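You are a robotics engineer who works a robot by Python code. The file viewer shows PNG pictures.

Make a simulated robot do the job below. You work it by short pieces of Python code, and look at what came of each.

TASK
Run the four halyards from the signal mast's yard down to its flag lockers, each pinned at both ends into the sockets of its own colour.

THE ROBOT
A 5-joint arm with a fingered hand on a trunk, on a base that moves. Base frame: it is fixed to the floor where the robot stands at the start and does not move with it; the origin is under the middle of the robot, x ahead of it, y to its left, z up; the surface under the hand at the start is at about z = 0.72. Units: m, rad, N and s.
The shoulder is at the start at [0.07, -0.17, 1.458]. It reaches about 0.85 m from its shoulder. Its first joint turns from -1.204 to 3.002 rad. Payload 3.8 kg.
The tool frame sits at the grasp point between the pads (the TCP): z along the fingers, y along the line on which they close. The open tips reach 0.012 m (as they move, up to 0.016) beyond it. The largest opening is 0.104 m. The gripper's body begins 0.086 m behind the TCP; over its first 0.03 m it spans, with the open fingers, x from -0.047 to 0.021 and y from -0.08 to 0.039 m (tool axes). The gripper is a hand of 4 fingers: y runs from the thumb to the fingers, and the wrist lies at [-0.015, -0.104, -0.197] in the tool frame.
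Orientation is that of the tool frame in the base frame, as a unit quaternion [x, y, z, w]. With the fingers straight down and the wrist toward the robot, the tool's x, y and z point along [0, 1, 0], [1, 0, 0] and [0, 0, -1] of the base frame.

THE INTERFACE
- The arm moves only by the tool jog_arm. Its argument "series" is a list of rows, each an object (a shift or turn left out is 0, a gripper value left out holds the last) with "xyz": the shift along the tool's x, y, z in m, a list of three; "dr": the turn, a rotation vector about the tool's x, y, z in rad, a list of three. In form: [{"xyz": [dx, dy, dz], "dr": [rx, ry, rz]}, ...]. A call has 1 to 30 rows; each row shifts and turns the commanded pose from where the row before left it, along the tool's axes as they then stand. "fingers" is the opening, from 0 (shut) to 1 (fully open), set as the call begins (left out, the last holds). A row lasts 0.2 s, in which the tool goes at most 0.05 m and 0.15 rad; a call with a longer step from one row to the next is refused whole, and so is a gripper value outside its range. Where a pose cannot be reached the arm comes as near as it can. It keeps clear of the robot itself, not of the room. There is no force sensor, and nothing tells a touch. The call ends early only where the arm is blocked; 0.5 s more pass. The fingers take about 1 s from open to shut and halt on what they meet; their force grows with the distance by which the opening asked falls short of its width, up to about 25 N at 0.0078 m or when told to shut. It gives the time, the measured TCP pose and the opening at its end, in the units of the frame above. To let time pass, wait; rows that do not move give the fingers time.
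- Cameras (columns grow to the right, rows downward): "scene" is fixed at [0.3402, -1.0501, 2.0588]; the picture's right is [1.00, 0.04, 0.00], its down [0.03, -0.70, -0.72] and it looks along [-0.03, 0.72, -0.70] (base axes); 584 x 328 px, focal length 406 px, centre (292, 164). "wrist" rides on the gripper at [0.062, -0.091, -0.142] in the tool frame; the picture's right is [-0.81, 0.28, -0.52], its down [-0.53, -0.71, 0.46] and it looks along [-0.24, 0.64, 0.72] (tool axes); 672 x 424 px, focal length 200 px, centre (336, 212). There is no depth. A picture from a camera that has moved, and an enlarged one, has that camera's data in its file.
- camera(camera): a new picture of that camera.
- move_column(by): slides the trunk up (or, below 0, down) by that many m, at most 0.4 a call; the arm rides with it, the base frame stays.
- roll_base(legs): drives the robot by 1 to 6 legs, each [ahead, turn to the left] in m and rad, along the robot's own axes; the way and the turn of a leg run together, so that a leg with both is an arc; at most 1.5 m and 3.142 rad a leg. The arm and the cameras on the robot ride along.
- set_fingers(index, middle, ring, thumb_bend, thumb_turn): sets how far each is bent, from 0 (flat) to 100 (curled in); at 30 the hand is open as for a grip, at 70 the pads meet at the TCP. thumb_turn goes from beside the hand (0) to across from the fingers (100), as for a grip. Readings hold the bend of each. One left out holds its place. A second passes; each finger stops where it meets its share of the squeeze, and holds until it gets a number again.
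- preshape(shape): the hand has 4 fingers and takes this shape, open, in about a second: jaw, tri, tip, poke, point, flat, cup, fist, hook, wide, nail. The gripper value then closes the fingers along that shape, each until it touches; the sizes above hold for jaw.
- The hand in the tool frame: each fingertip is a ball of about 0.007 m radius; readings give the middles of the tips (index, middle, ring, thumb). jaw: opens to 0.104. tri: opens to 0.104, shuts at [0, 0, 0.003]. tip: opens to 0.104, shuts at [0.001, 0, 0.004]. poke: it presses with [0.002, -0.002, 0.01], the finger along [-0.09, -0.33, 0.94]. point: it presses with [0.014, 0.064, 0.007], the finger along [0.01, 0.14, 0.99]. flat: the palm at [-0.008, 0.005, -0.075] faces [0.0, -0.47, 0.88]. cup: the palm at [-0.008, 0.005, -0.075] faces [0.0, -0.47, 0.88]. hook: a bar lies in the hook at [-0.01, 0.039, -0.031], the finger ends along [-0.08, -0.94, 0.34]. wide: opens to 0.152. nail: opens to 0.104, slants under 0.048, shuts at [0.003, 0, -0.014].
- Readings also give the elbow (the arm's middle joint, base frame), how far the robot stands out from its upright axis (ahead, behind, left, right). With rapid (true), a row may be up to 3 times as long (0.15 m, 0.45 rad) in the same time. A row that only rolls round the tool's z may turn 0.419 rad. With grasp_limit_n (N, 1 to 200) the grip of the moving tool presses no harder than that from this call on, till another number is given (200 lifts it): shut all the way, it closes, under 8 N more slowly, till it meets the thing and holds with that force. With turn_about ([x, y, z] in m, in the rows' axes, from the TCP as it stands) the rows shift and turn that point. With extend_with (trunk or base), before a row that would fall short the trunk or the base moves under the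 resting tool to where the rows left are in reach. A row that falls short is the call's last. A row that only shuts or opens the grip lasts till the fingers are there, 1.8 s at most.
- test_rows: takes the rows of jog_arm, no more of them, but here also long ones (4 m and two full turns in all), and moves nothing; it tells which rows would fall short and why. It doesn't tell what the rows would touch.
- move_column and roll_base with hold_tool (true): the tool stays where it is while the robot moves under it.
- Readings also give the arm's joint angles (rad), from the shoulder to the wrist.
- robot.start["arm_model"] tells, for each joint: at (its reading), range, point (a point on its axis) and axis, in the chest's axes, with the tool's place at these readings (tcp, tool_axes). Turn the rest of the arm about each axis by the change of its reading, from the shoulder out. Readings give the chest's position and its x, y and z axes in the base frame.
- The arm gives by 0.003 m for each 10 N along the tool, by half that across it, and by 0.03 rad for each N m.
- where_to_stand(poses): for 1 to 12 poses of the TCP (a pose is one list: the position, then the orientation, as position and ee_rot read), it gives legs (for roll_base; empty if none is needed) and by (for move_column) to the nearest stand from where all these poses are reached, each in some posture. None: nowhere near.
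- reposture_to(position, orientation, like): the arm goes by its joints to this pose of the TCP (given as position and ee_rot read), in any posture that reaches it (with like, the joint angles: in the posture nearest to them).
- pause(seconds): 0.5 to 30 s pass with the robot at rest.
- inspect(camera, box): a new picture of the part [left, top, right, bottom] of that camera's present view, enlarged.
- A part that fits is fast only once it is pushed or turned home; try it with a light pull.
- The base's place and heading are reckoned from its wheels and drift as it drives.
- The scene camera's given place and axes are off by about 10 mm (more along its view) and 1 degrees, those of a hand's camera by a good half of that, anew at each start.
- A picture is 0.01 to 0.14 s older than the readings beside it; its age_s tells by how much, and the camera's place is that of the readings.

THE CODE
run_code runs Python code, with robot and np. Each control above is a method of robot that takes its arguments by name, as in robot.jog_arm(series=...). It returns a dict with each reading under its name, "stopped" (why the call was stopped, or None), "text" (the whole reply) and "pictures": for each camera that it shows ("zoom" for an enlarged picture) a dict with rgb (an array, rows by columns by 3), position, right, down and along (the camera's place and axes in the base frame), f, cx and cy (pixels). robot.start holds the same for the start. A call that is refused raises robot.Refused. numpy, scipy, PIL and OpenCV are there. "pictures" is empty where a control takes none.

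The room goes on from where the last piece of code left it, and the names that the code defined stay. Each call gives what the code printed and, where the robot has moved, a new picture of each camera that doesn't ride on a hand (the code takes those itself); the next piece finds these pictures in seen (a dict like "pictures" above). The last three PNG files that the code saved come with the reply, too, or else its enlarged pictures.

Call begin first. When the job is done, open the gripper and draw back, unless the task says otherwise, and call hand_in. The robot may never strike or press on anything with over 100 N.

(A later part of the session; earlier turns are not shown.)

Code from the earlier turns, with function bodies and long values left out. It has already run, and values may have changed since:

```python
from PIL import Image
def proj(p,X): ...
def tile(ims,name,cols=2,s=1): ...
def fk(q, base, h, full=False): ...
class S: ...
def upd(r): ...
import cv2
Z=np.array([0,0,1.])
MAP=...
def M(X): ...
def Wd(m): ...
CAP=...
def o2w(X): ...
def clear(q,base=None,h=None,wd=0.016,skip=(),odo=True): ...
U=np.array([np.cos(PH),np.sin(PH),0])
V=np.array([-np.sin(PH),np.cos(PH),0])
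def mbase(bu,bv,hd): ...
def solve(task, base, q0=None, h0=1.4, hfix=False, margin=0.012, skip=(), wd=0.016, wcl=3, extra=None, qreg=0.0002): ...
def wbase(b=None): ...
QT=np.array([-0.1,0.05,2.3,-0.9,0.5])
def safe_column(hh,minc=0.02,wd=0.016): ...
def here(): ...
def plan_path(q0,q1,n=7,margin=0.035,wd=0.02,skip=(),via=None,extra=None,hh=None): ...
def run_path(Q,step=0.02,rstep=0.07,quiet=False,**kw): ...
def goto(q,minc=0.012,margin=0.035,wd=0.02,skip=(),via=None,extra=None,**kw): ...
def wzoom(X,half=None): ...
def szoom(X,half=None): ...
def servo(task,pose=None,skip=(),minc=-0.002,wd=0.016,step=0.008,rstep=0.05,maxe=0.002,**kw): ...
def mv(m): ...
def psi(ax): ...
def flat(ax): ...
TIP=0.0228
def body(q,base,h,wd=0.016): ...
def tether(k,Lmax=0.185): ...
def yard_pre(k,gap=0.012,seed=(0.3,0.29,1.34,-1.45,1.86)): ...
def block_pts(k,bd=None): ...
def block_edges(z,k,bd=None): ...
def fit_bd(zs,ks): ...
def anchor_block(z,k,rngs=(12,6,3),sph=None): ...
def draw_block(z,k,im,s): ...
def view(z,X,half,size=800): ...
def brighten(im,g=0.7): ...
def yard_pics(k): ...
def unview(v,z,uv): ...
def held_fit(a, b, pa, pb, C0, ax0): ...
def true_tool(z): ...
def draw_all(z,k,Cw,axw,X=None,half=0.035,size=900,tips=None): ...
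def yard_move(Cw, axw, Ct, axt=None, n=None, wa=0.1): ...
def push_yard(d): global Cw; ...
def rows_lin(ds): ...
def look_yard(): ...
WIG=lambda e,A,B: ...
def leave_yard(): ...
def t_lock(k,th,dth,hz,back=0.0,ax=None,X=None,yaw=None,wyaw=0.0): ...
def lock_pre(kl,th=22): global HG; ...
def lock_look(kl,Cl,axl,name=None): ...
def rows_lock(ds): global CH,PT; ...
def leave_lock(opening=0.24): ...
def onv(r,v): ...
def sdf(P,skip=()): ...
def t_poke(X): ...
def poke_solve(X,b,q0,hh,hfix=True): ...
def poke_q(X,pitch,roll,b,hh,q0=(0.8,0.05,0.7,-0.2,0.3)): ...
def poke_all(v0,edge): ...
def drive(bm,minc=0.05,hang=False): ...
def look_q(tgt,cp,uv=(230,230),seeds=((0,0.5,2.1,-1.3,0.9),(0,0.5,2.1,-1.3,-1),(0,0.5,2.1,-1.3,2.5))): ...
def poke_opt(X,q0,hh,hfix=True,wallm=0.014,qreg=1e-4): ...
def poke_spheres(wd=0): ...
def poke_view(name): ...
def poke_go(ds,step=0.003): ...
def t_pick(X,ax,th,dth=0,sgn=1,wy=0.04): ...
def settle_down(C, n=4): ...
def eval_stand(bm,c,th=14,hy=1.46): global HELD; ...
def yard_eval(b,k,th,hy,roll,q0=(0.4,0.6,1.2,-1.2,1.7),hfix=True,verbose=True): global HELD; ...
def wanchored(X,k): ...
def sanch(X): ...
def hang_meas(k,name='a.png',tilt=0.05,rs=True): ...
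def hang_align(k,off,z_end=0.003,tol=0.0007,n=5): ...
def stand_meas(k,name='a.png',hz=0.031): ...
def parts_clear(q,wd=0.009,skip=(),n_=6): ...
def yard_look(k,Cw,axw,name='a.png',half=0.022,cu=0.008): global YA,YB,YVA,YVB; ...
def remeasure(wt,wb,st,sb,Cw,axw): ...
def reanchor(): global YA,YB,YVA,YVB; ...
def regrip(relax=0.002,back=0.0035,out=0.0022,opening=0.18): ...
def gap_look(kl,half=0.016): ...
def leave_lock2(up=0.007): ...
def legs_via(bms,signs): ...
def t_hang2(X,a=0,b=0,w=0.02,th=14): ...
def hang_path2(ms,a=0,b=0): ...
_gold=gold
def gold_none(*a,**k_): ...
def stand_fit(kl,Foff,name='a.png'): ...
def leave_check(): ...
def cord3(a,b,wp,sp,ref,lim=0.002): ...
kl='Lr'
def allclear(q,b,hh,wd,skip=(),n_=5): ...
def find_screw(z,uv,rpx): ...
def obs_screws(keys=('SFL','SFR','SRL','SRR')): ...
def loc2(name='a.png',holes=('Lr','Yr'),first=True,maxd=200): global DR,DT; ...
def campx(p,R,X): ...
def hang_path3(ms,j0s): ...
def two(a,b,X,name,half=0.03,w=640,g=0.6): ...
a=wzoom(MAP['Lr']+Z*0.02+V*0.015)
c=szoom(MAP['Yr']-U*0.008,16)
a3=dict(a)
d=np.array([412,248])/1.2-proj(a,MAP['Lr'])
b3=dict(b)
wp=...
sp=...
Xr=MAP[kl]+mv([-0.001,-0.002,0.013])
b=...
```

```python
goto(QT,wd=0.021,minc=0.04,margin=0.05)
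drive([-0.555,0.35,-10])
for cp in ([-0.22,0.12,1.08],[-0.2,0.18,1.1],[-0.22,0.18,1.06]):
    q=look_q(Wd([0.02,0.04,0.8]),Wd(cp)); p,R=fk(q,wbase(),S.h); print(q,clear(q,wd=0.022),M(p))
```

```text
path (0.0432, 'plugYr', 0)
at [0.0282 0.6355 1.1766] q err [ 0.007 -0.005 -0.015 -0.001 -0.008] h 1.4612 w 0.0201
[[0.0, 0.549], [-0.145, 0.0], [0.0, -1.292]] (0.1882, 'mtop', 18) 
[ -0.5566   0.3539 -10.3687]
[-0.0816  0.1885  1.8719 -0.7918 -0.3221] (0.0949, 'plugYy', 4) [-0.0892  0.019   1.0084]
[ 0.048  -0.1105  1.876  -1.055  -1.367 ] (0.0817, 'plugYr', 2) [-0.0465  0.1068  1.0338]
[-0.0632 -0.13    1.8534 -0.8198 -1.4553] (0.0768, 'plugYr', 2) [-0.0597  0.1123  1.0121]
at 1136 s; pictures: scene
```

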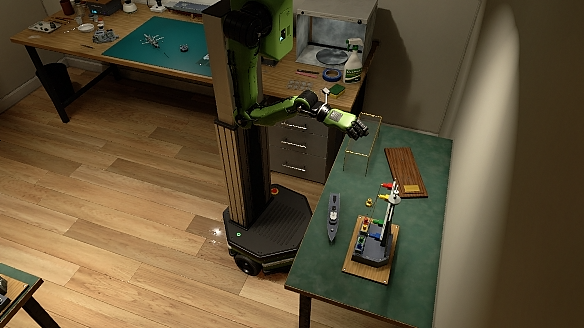

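```python
q=look_q(Wd([0.02,0.04,0.8]),Wd([-0.22,0.18,1.06]))
goto(q,wd=0.022,minc=0.06,margin=0.07)
obs=loc2(holes=())
obs=loc2(holes=())
Image.fromarray(robot.camera(camera='wrist')['pictures']['wrist']['rgb']).save('b.png')
```

```text
path (0.0768, 'plugYr', 2)
at [-0.0585  0.1121  1.0096] q err [ 0.0022  0.001  -0.0054  0.0008  0.0033] h 1.4609 w 0.0201
localize ['SFL', 'SFR', 'SRL', 'SRR'] shift [ 2.5337  4.8542 -0.008  -4.3194] res px [-0.1  0.5  0.2 -0.9 -0.4  0.5 -1.1 -0.3] base [ -0.5562   0.3514 -10.6086]
localize ['SFL', 'SFR', 'SRL'] shift [-0.0071  0.003  -0.0685  0.0241] res px [-0.1  0.5 -0.3 -1.2 -0.5  0.5] base [ -0.5562   0.3514 -10.6072]
at 1142 s; pictures: scene, a.png, b.png
```

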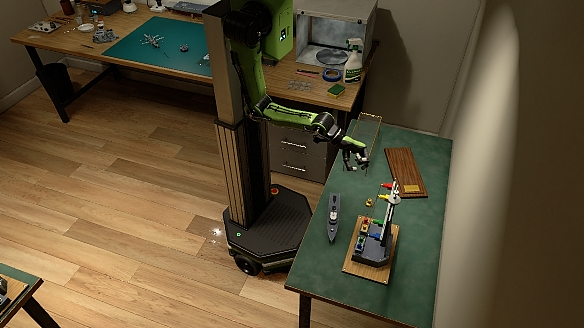

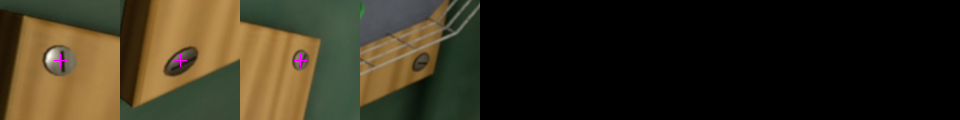

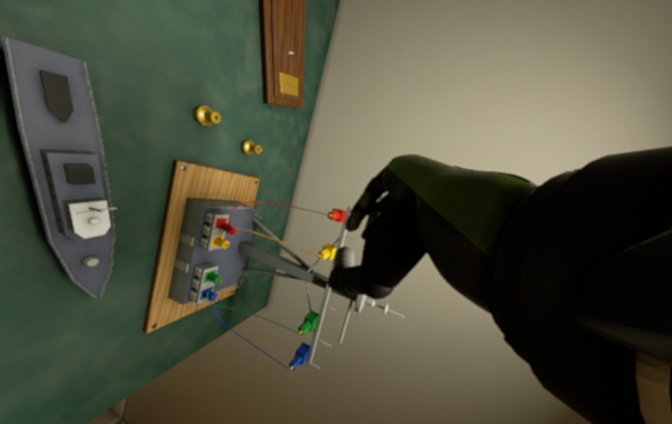

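```python
Xb=Wd([-0.135,0.08,0.78]); a=wzoom(Xb); b=szoom(Xb,24); ims=[]
for z in (a,b):
    im=brighten(z['rgb'],0.7).copy()
    for nm in ('boatmast','boatsup'):
        for P_ in CAP[nm][:2]:
            X=Wd(P_); c=proj(z,X); cv2.circle(im,(int(c[0]),int(c[1])),int(CAP[nm][2]*z['f']/((X-z['position'])@z['along'])),(255,0,255) if nm=='boatmast' else (0,255,255),1)
    ims.append(im)
tile(ims,'a.png',s=1.2)
```

```text
at 1142 s; pictures: a.png
```

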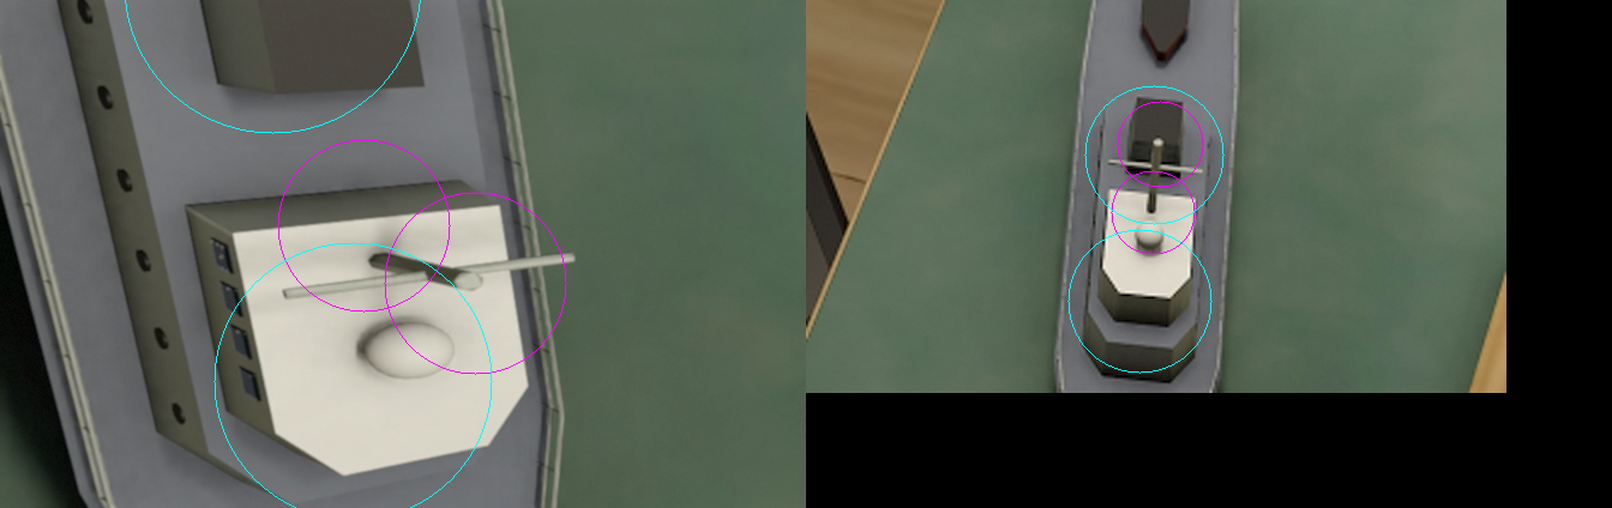

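```python
TH=28
ql,hh,e=solve(t_lock(kl,TH,1,0.016),wbase(),[0.1,0,1.25,-0.16,-1.25],h0=1.33,wcl=0); print(ql,hh,e)
qa,_,e=solve(t_lock(kl,TH,2,0,back=0.075,X=Xr+Z*0.025),wbase(),ql,h0=hh,hfix=True,wcl=0); print(qa,e,[allclear(qa,wbase(),h_,0.028,(),2) for h_ in np.linspace(1.46,hh,5)])
Q,c=plan_path(S.q,qa,wd=0.028); print(c); assert c[0]>0.03
run_path(Q,fingers=0.28)
obs=loc2(holes=(),name='b.png')
safe_column(hh,wd=0.028); print(S.h,S.w,M(o2w(S.p)))
FREE=[]; gold=_gold
a=wzoom(MAP[kl]+Z*0.02); b=szoom(MAP[kl]+Z*0.02,24); b['cx']+=0.7*b['f']/4837
F=MAP[kl]+mv([-0.003,-0.004,0.0325]); tip=MAP[kl]-Z*0.002; axl=(tip-F)/np.linalg.norm(tip-F); Cl=tip-axl*TIP
ims=lock_look(kl,Cl,axl,'a.png')
```

```text
[ 0.1305 -0.0094  1.2356 -0.1689 -1.2577] 1.3272948151259618 7.110399581555227e-08
[-0.07   -0.113   1.5343 -0.2663 -1.3713] 4.38848990624197e-06 [[('plugYr', 2, 0.036), ('cordr', 2, 0.038)], [('cordr', 2, 0.036), ('plugYr', 18, 0.038)], [('cordr', 2, 0.036), ('plugYr', 18, 0.043)], [('cordr', 2, 0.035), ('plugYr', 18, 0.063)], [('cordr', 18, 0.035), ('boatmast', 11, 0.04)]]
(0.0358, 'plugYr', 2)
at [-0.041   0.1039  0.9603] q err [ 0.002  -0.      0.0037 -0.0047 -0.0027] h 1.4609 w 0.0281
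localize ['SFL', 'SFR', 'SRL'] shift [-0.2442  0.7503 -0.179  -1.8111] res px [-0.4  0.5 -0.6 -0.8  1.   0.2] base [ -0.555    0.3515 -10.7109]
1.3269 0.0281 [-0.0401  0.1037  0.8267]
pinch [-49.4467  53.5953  39.4854] 0.0281 [ 0.0018  0.0214 -0.0126  0.0017 -0.0228 -0.015 ]
at 1146 s; pictures: scene, b.png, a.png
```

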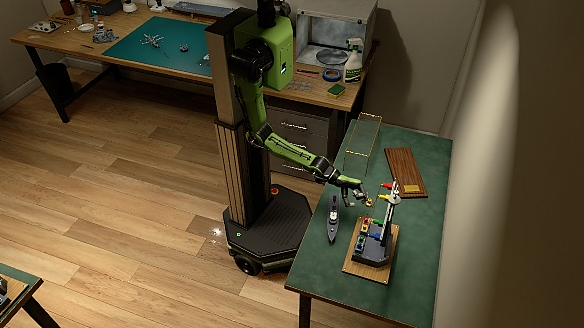

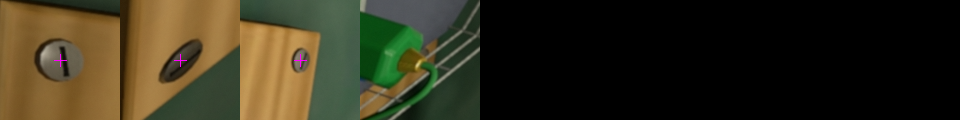

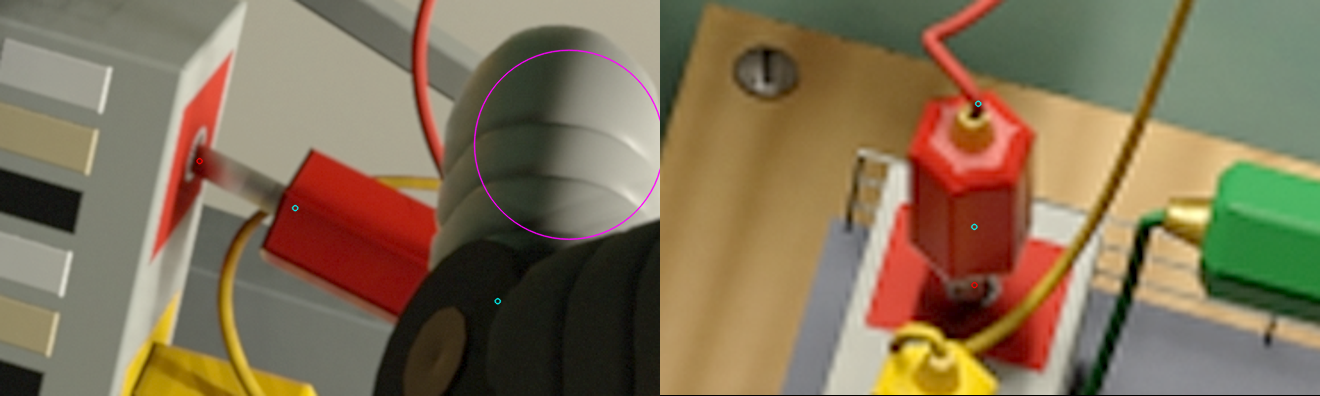

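```python
Xr=MAP[kl]+mv([-0.002,-0.0025,0.0135]); SK=('cordr','cordy')
def wide_look():
    X=MAP[kl]+Z*0.028+V*0.018; a=wzoom(X); b=szoom(X,24); b['cx']+=0.9*b['f']/4837
    tw=S.tips[[0,3]]@a['tR'].T+a['tp']; print('pinch',(M(tw.mean(0))-M(MAP[kl]))*1000,allclear(S.q,wbase(),S.h,0.028,SK,3))
    return [brighten(a['rgb'],0.6),brighten(cv2.resize(b['rgb'],None,fx=1.29,fy=1.29,interpolation=cv2.INTER_CUBIC),0.6)]
servo(t_lock(kl,TH,2,0,back=0.055,X=Xr+Z*0.004),wd=.028,skip=SK,minc=0.015)
servo(t_lock(kl,TH,2,0,back=0.040,X=Xr),wd=.028,skip=SK,minc=0.012,step=0.004); ims=wide_look()
servo(t_lock(kl,TH,2,0,back=0.028,X=Xr),wd=.028,skip=SK,minc=0.008,step=0.002); upd(robot.pause(seconds=1)); ims+=wide_look(); tile(ims,'a.png')
```

```text
pinch [-28.1942  27.4421  13.4136] [('lockL', 0, 0.021), ('railL', 0, 0.025), ('deck', 0, 0.034)]
pinch [-18.6948  16.5662  12.0495] [('lockL', 0, 0.014), ('railL', 0, 0.022), ('deck', 0, 0.032)]
at 1151 s; pictures: scene, a.png
```

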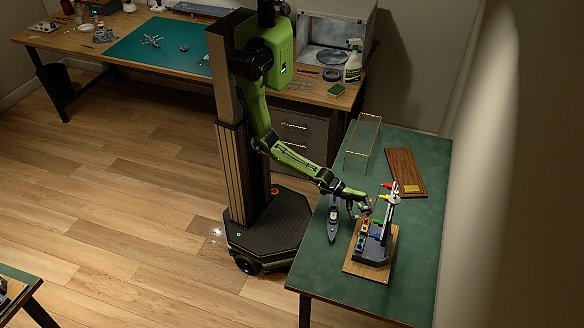

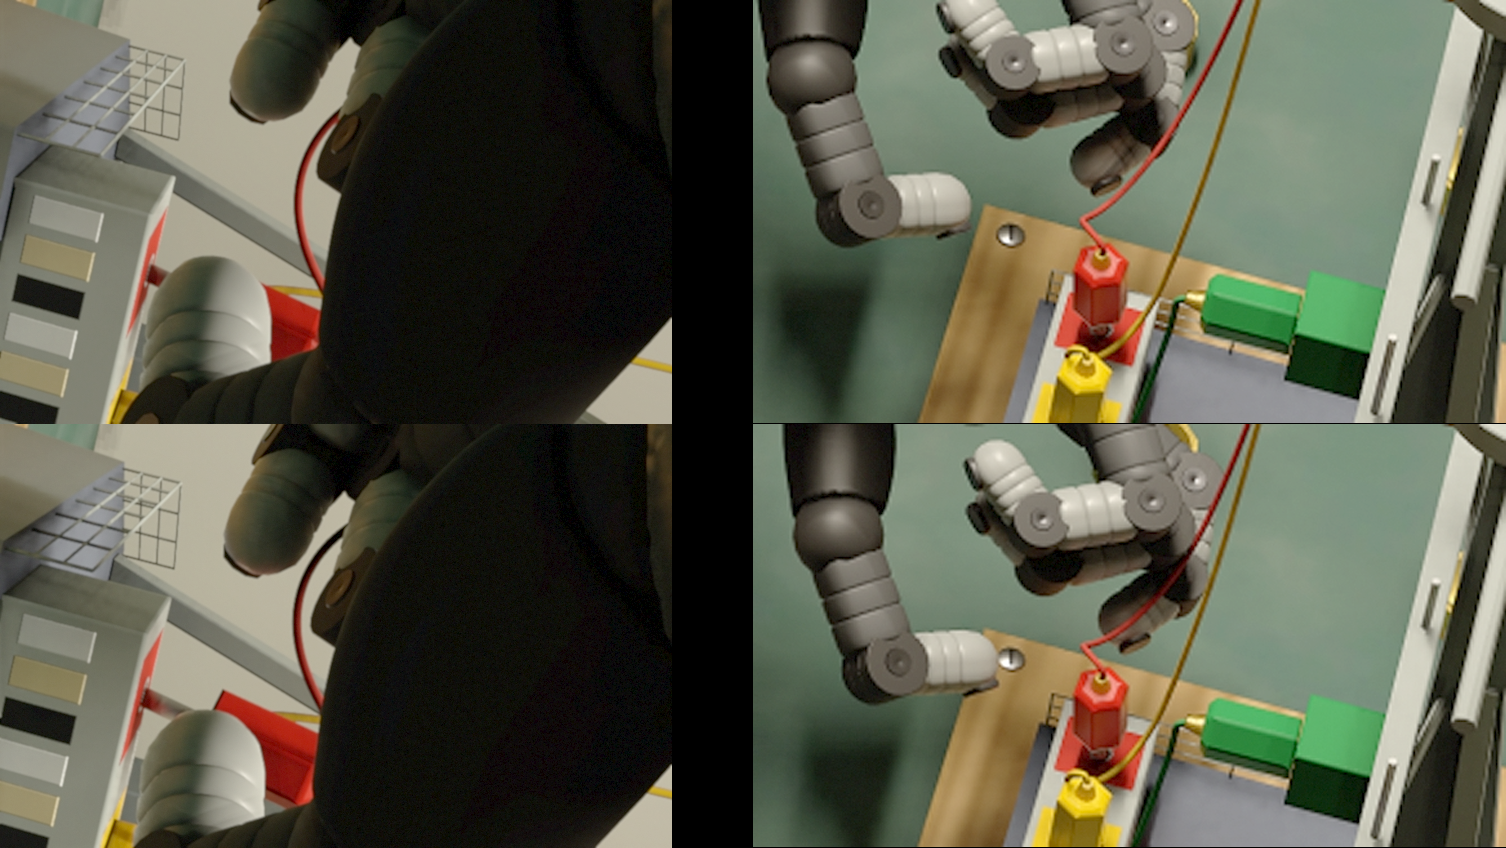

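```python
servo(t_lock(kl,TH,2,0,back=0.018,X=Xr+Z*0.0005),wd=.028,skip=SK,minc=0.004,step=0.0015); upd(robot.pause(seconds=1)); ims=wide_look()
servo(t_lock(kl,TH,2,0,back=0.010,X=Xr+Z*0.002),wd=.028,skip=SK,minc=0.004,step=0.0015); upd(robot.pause(seconds=1)); ims+=wide_look(); tile(ims,'a.png')
```

```text
pinch [-14.731   12.6039  14.5173] [('lockL', 0, 0.011), ('railL', 0, 0.022), ('plugLy', 8, 0.029)]
pinch [-6.9698  4.5822 14.5692] [('lockL', 0, 0.008), ('plugLy', 8, 0.02), ('railL', 1, 0.023)]
at 1157 s; pictures: scene, a.png
```

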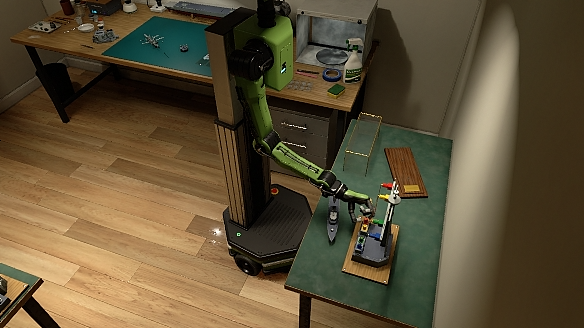

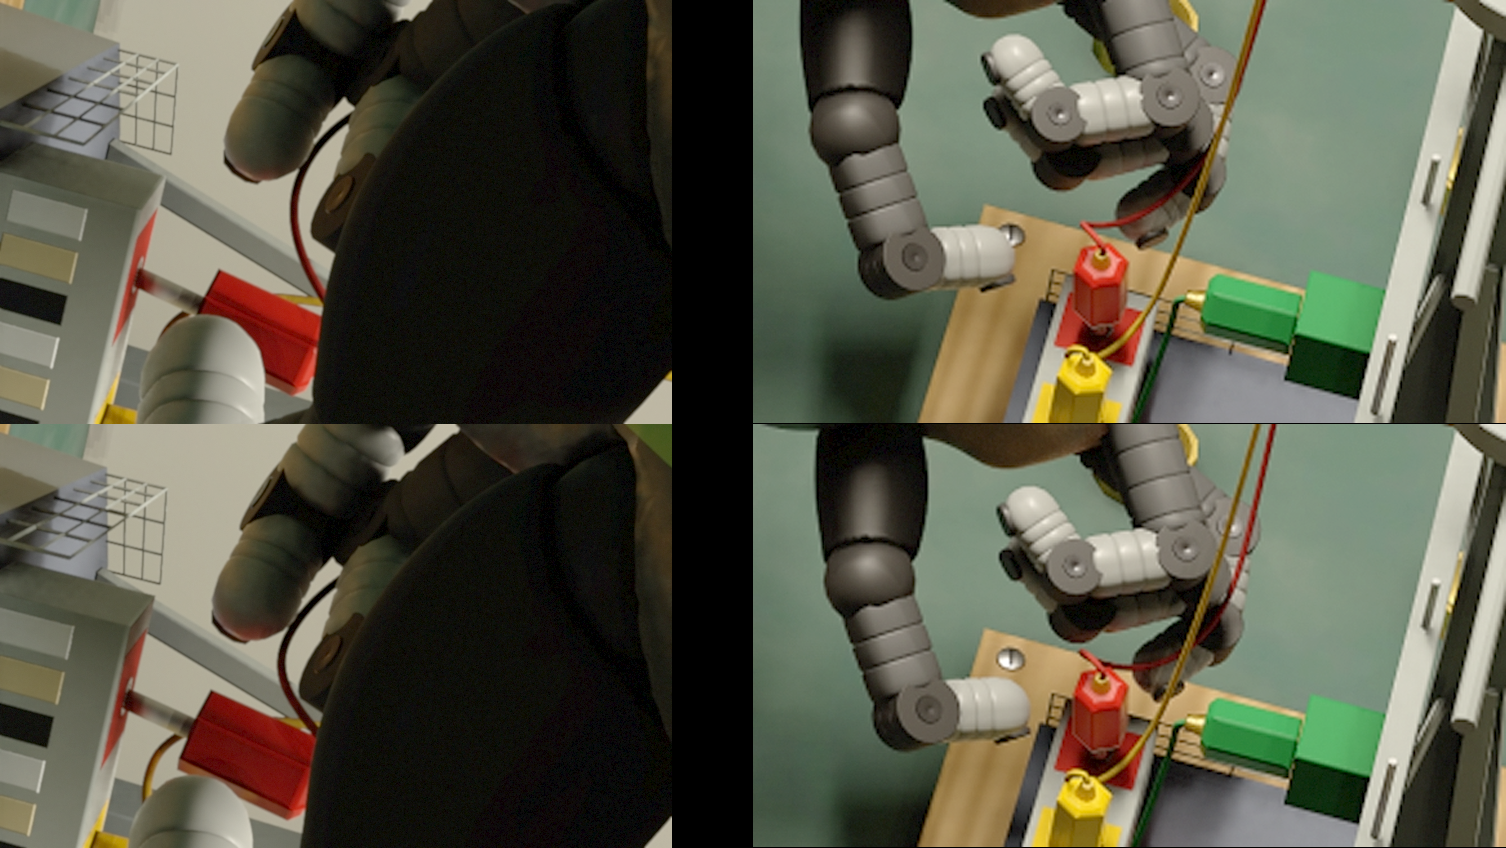

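```python
Xp=Cl-axl*0.004; print((M(Xp)-M(MAP[kl]))*1000)
servo(t_lock(kl,TH,2,0,back=0.006,X=Xp-Z*0.002),wd=.028,skip=SK,minc=0.004,step=0.0015); upd(robot.pause(seconds=0.7)); ims=lock_look(kl,Cl,axl)
servo(t_lock(kl,TH,2,0,back=0.0,X=Xp+Z*0.0005),wd=.028,skip=SK,minc=0.004,step=0.0015); upd(robot.pause(seconds=0.7)); ims+=lock_look(kl,Cl,axl); tile(ims,'a.png')
```

```text
[-2.3063 -3.0751 24.5229]
pinch [-6.2431 -0.617  23.4292] 0.0281 [ 0.0018  0.0214 -0.0126  0.0017 -0.0228 -0.015 ]
pinch [-2.6691 -3.2404 25.5427] 0.0281 [ 0.0018  0.0214 -0.0126  0.0017 -0.0228 -0.015 ]
at 1161 s; pictures: scene, a.png
```

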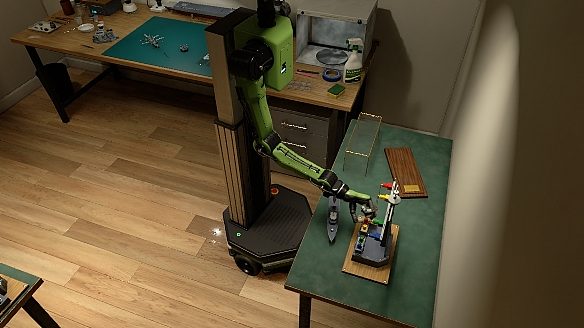

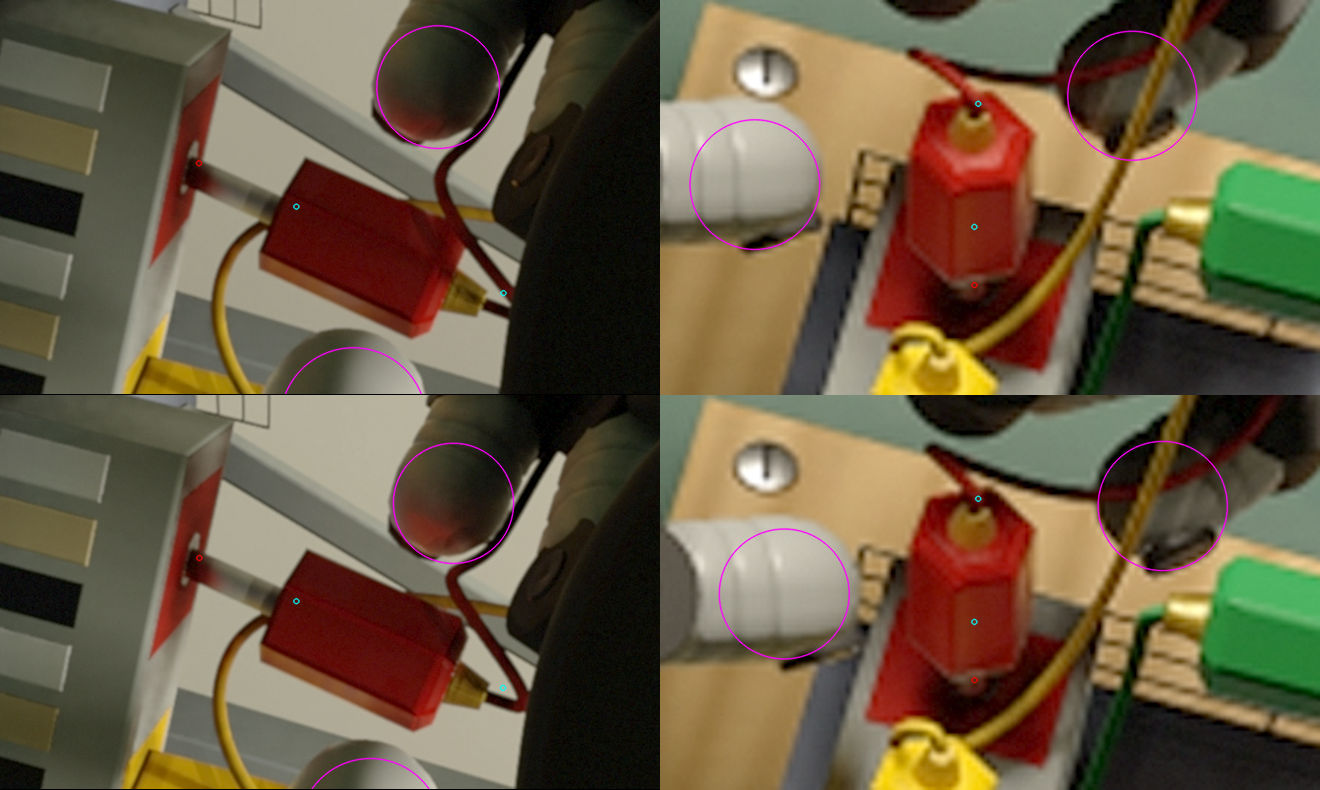

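```python
upd(robot.jog_arm(series=rows_lock([mv([-0.0002,-0.0007,-0.0009])])))
upd(robot.jog_arm(series=[{}]*2,fingers=0.2,grasp_limit_n=6)); ims=lock_look(kl,Cl,axl)
upd(robot.jog_arm(series=[{}]*3,fingers=0.0,grasp_limit_n=6)); ims+=lock_look(kl,Cl,axl); tile(ims,'a.png')
```

```text
pinch [-2.9344 -3.9784 24.4405] 0.0197 [ 0.0035  0.0165 -0.0133  0.0018 -0.0176 -0.0153]
pinch [-3.5407 -4.2007 24.8023] 0.0077 [ 0.0022  0.0098 -0.0133  0.0029 -0.0126 -0.0162]
at 1165 s; pictures: scene, a.png
```

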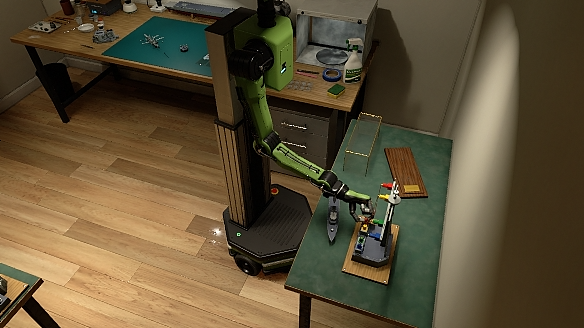

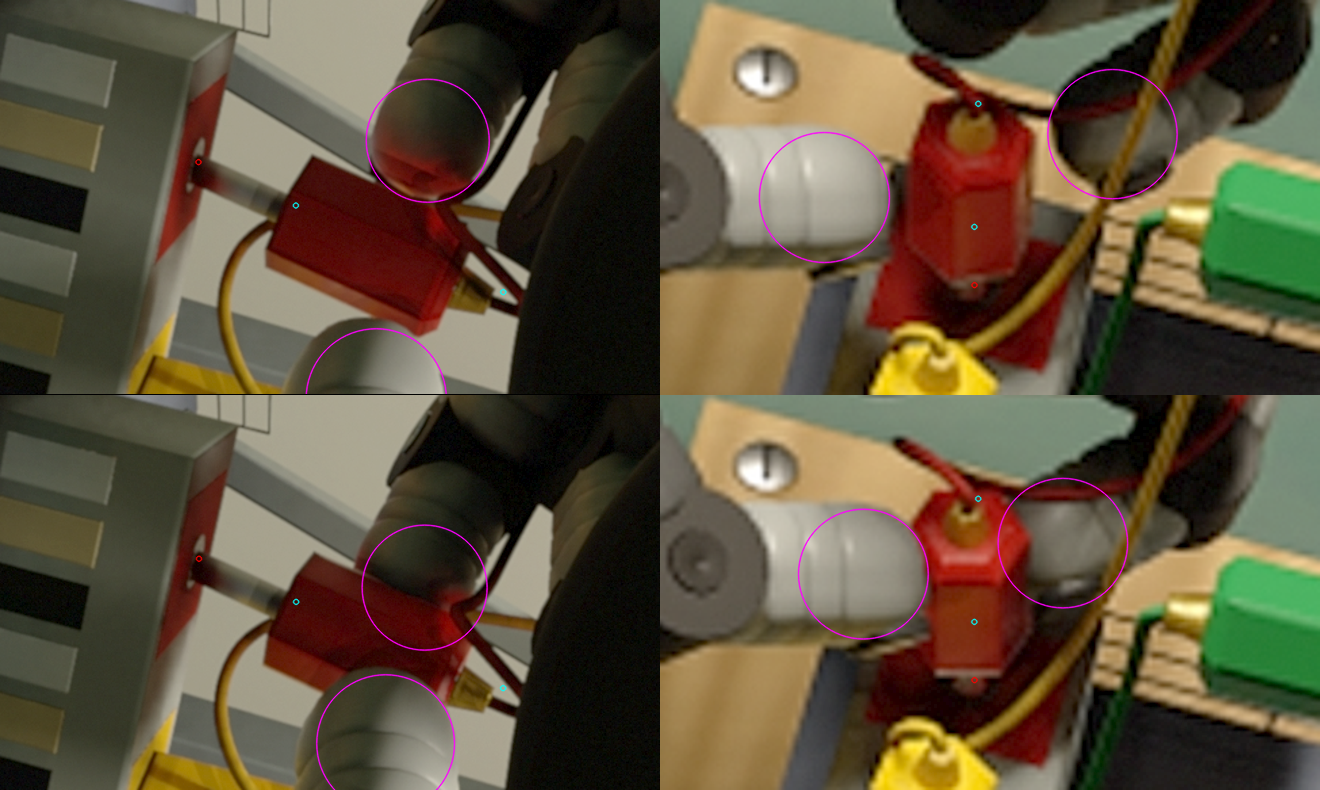

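```python
upd(robot.jog_arm(series=rows_lock([mv([0.0016,0.0022,0.0])]*2)))
axl=-Z; Cl=MAP[kl]+Z*(TIP-0.002)
ims=lock_look(kl,Cl,axl,'a.png')
```

```text
pinch [-1.4139  0.2735 24.1933] 0.0074 [ 0.0022  0.0098 -0.0133  0.0022 -0.0133 -0.0163]
at 1166 s; pictures: scene, a.png
```

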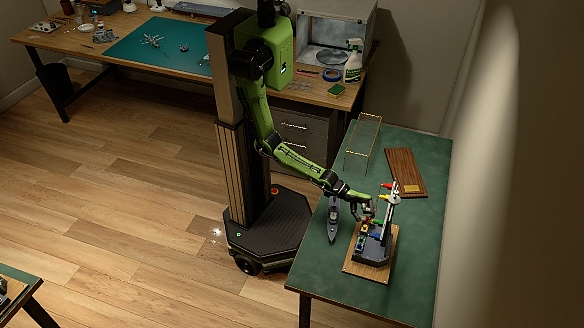

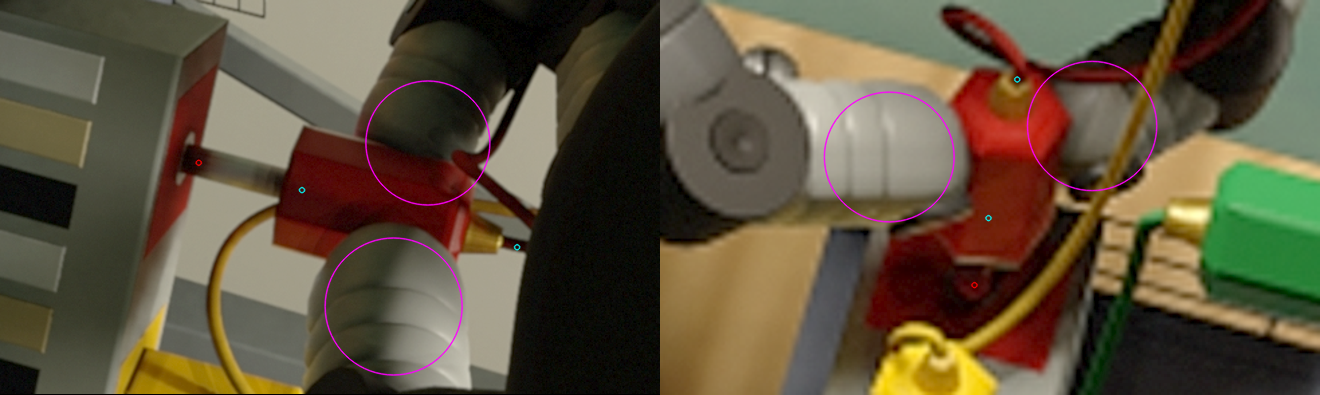

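```python
upd(robot.jog_arm(series=[{}]*3,fingers=0.0,grasp_limit_n=200))
p,R=here(); wv=flat(R[:,2])
upd(robot.jog_arm(series=rows_lock([-Z*0.007/3]*3)))
ims=lock_look(kl,MAP[kl]+Z*0.015,axl)
upd(robot.jog_arm(series=rows_lock([-Z*0.002-wv*0.0004]*3+WIG(0.001,U,V))))
ims+=lock_look(kl,MAP[kl]+Z*0.009,axl); tile(ims,'a.png'); print(allclear(S.q,wbase(),S.h,0.009,SK,5))
```

```text
pinch [ 0.344   1.2068 18.275 ] 0.005 [ 0.0043  0.0092 -0.0128  0.0003 -0.0114 -0.0152]
pinch [-0.4975  2.6986 18.4127] 0.0049 [ 0.0043  0.0092 -0.0128 -0.0009 -0.0115 -0.0162]
[('lockL', 0, 0.007), ('plugLy', 9, 0.013), ('railL', 2, 0.022), ('boatsup', 26, 0.024), ('boatmast', 26, 0.025)]
at 1170 s; pictures: scene, a.png
```

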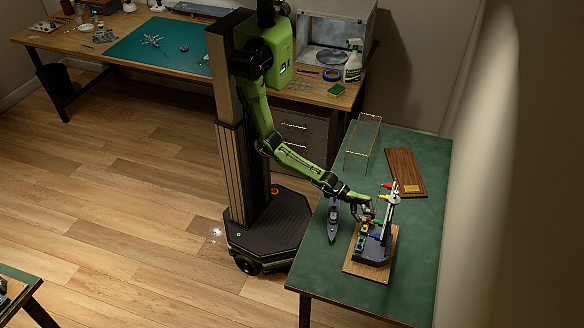

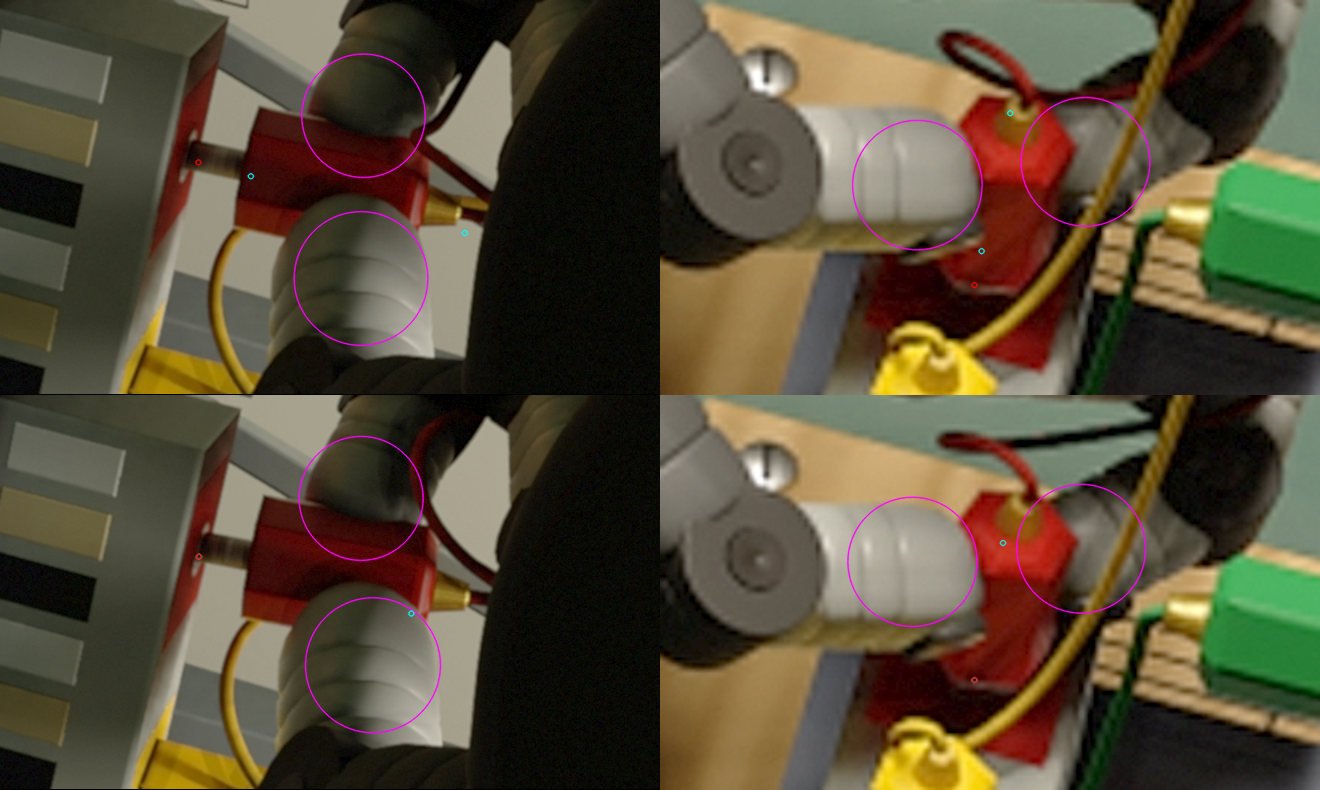

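```python
upd(robot.jog_arm(series=rows_lock([mv([-0.0015,-0.0018,0.0]),0*U,0*U])))
ims=lock_look(kl,MAP[kl]+Z*0.009,axl)
upd(robot.jog_arm(series=rows_lock(WIG(0.001,U,V))))
ims+=lock_look(kl,MAP[kl]+Z*0.009,axl); tile(ims,'a.png')
```

```text
pinch [-0.7571  2.3919 17.5263] 0.005 [ 0.0043  0.0092 -0.0128  0.0006 -0.0113 -0.0156]
pinch [ 0.6578  0.3676 14.9707] 0.0049 [ 0.0043  0.0092 -0.0128  0.0006 -0.011  -0.0155]
at 1173 s; pictures: scene, a.png
```

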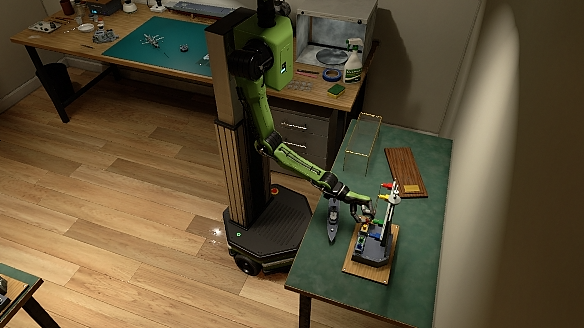

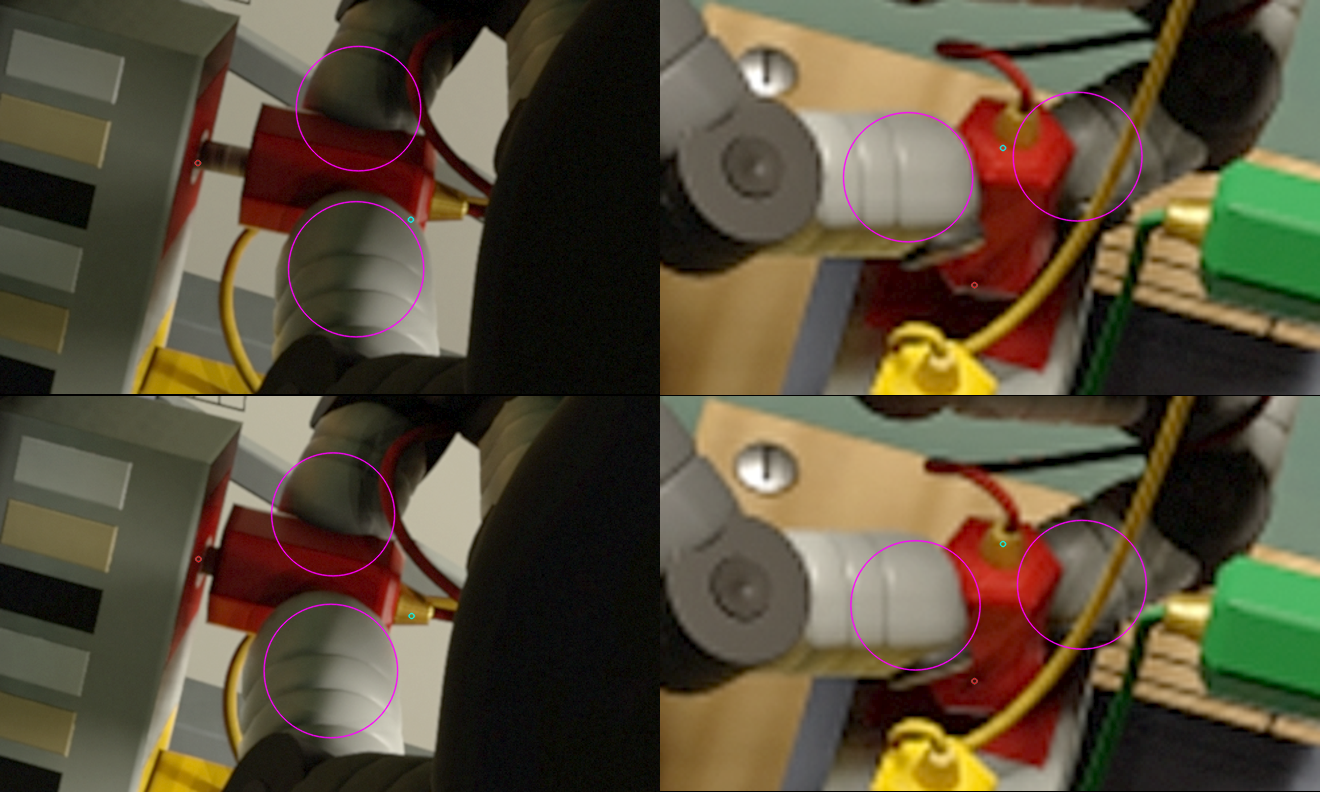

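```python
upd(robot.jog_arm(series=rows_lock([-Z*0.003+mv([-0.0004,-0.0004,0])]+WIG(0.001,U,V)))); ims=[gap_look(kl)]; print(M(o2w(S.p)))
upd(robot.jog_arm(series=rows_lock([-Z*0.002]+WIG(0.001,U,V)))); ims.append(gap_look(kl)); print(M(o2w(S.p)))
ims+=lock_look(kl,MAP[kl]+Z*0.009,axl); tile(ims,'a.png'); print(allclear(S.q,wbase(),S.h,0.024,SK,5))
```

```text
[0.0084 0.0494 0.8009]
[0.0082 0.0494 0.8006]
pinch [ 0.8043  0.2864 12.3558] 0.005 [ 0.003   0.0088 -0.0131  0.0006 -0.011  -0.0155]
[('lockL', 0, 0.005), ('plugLy', 8, 0.011), ('railL', 1, 0.02), ('boatsup', 26, 0.022), ('boatmast', 26, 0.023)]
at 1178 s; pictures: scene, a.png
```

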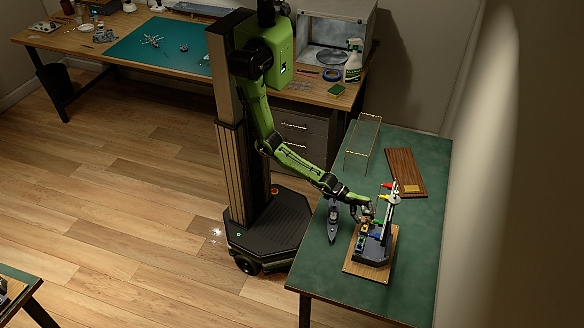

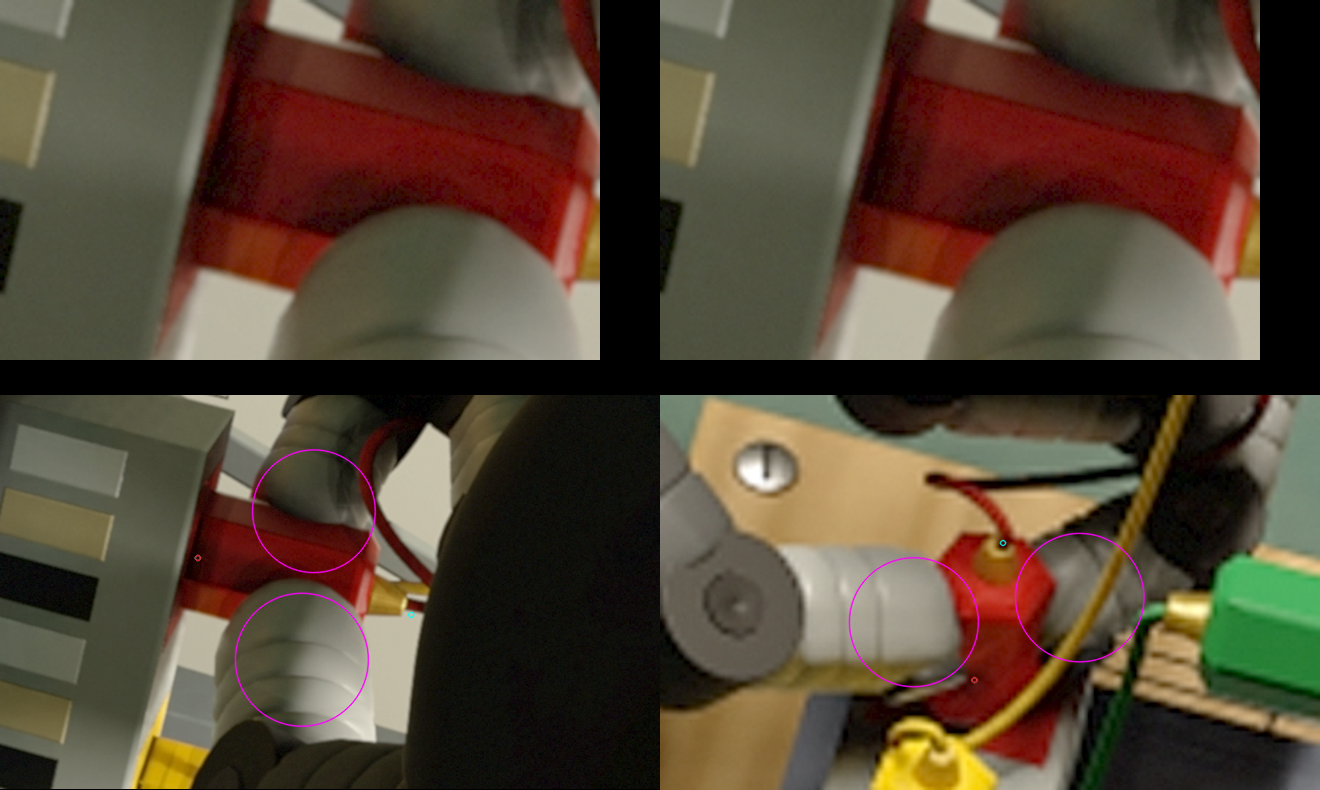

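```python
upd(robot.jog_arm(series=rows_lock([Z*0.003]*2))); print(M(o2w(S.p)))
upd(robot.jog_arm(series=[{}]*3,fingers=0.25)); ims=wide_look(); g_=gap_look(kl)
p,R=here(); wv=flat(R[:,2])
upd(robot.jog_arm(series=rows_lock([-wv*0.003+Z*0.0005]*4))); upd(robot.pause(seconds=1)); ims+=wide_look(); tile(ims,'a.png'); Image.fromarray(g_).save('b.png')
```

```text
[0.008  0.0495 0.8013]
pinch [-1.9024 -0.8126 11.7555] [('lockL', 0, 0.006), ('plugLy', 8, 0.011), ('railL', 1, 0.02)]
pinch [-10.9616   8.7513  13.4827] [('lockL', 0, 0.007), ('railL', 0, 0.02), ('plugLy', 8, 0.024)]
at 1182 s; pictures: scene, a.png, b.png
```

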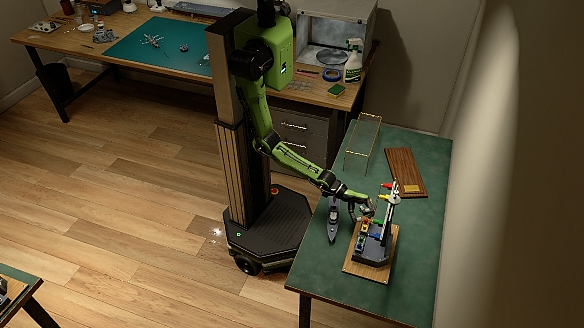

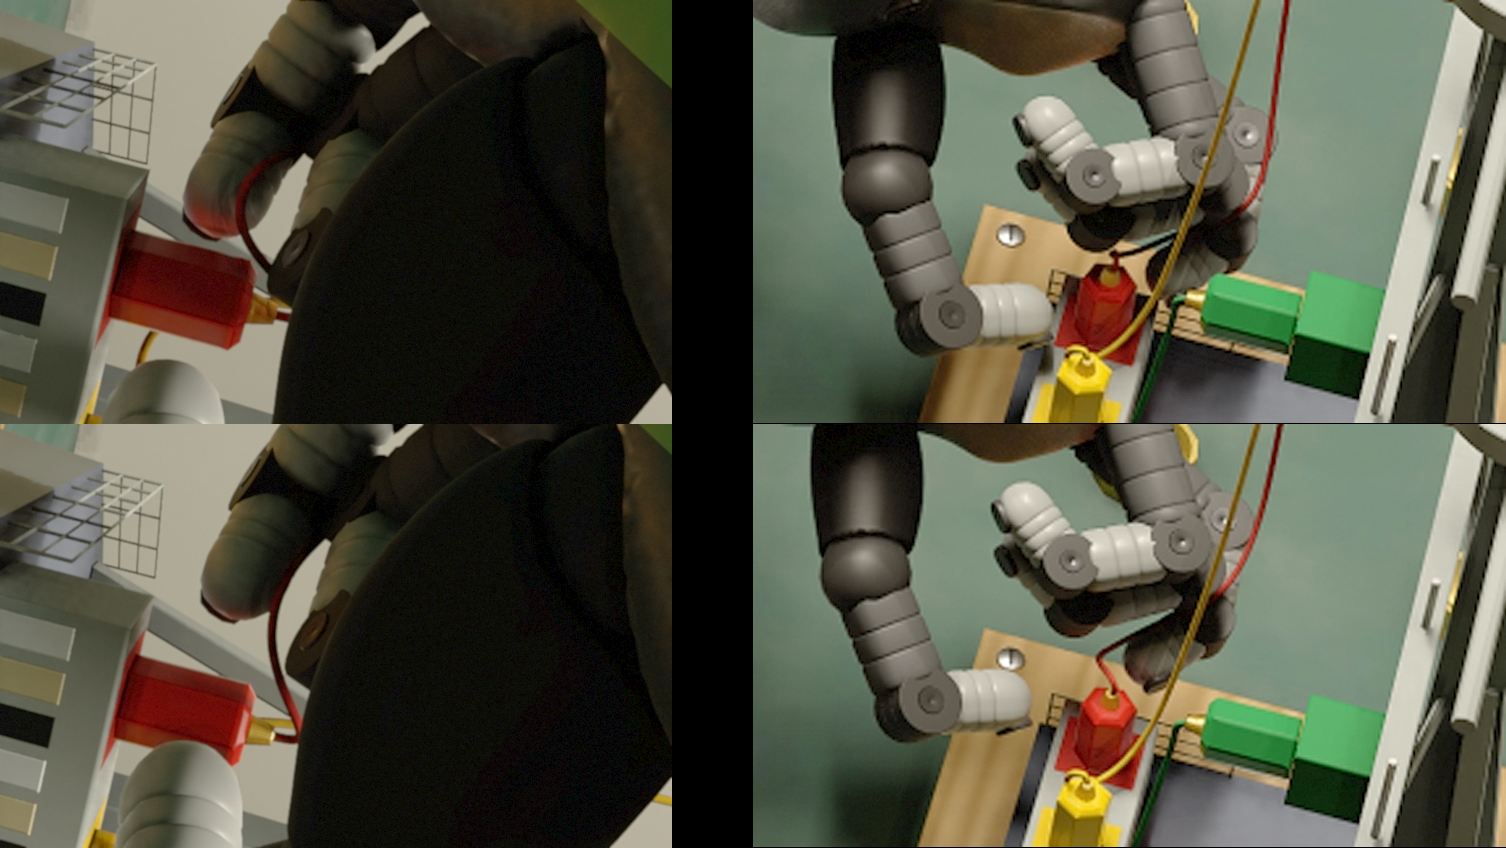

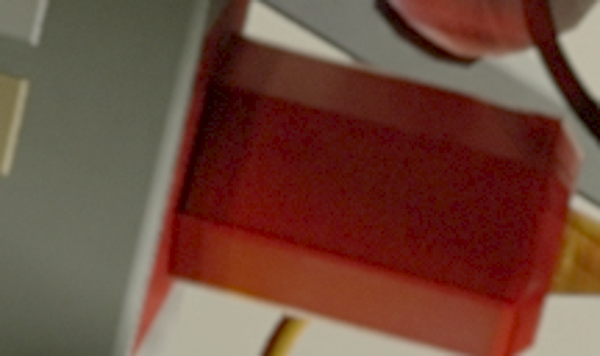

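```python
upd(robot.jog_arm(series=rows_lock([-wv*0.003]*5))); upd(robot.pause(seconds=1)); ims=wide_look()
upd(robot.jog_arm(series=rows_lock([-wv*0.003]*5))); upd(robot.pause(seconds=1)); ims+=wide_look(); tile(ims,'a.png')
```

```text
pinch [-19.405   20.3354  13.8633] [('lockL', 0, 0.017), ('railL', 0, 0.022), ('deck', 0, 0.032)]
pinch [-29.6485  32.4236  14.3308] [('lockL', 0, 0.028), ('railL', 0, 0.03), ('boatmast', 13, 0.037)]
at 1187 s; pictures: scene, a.png
```

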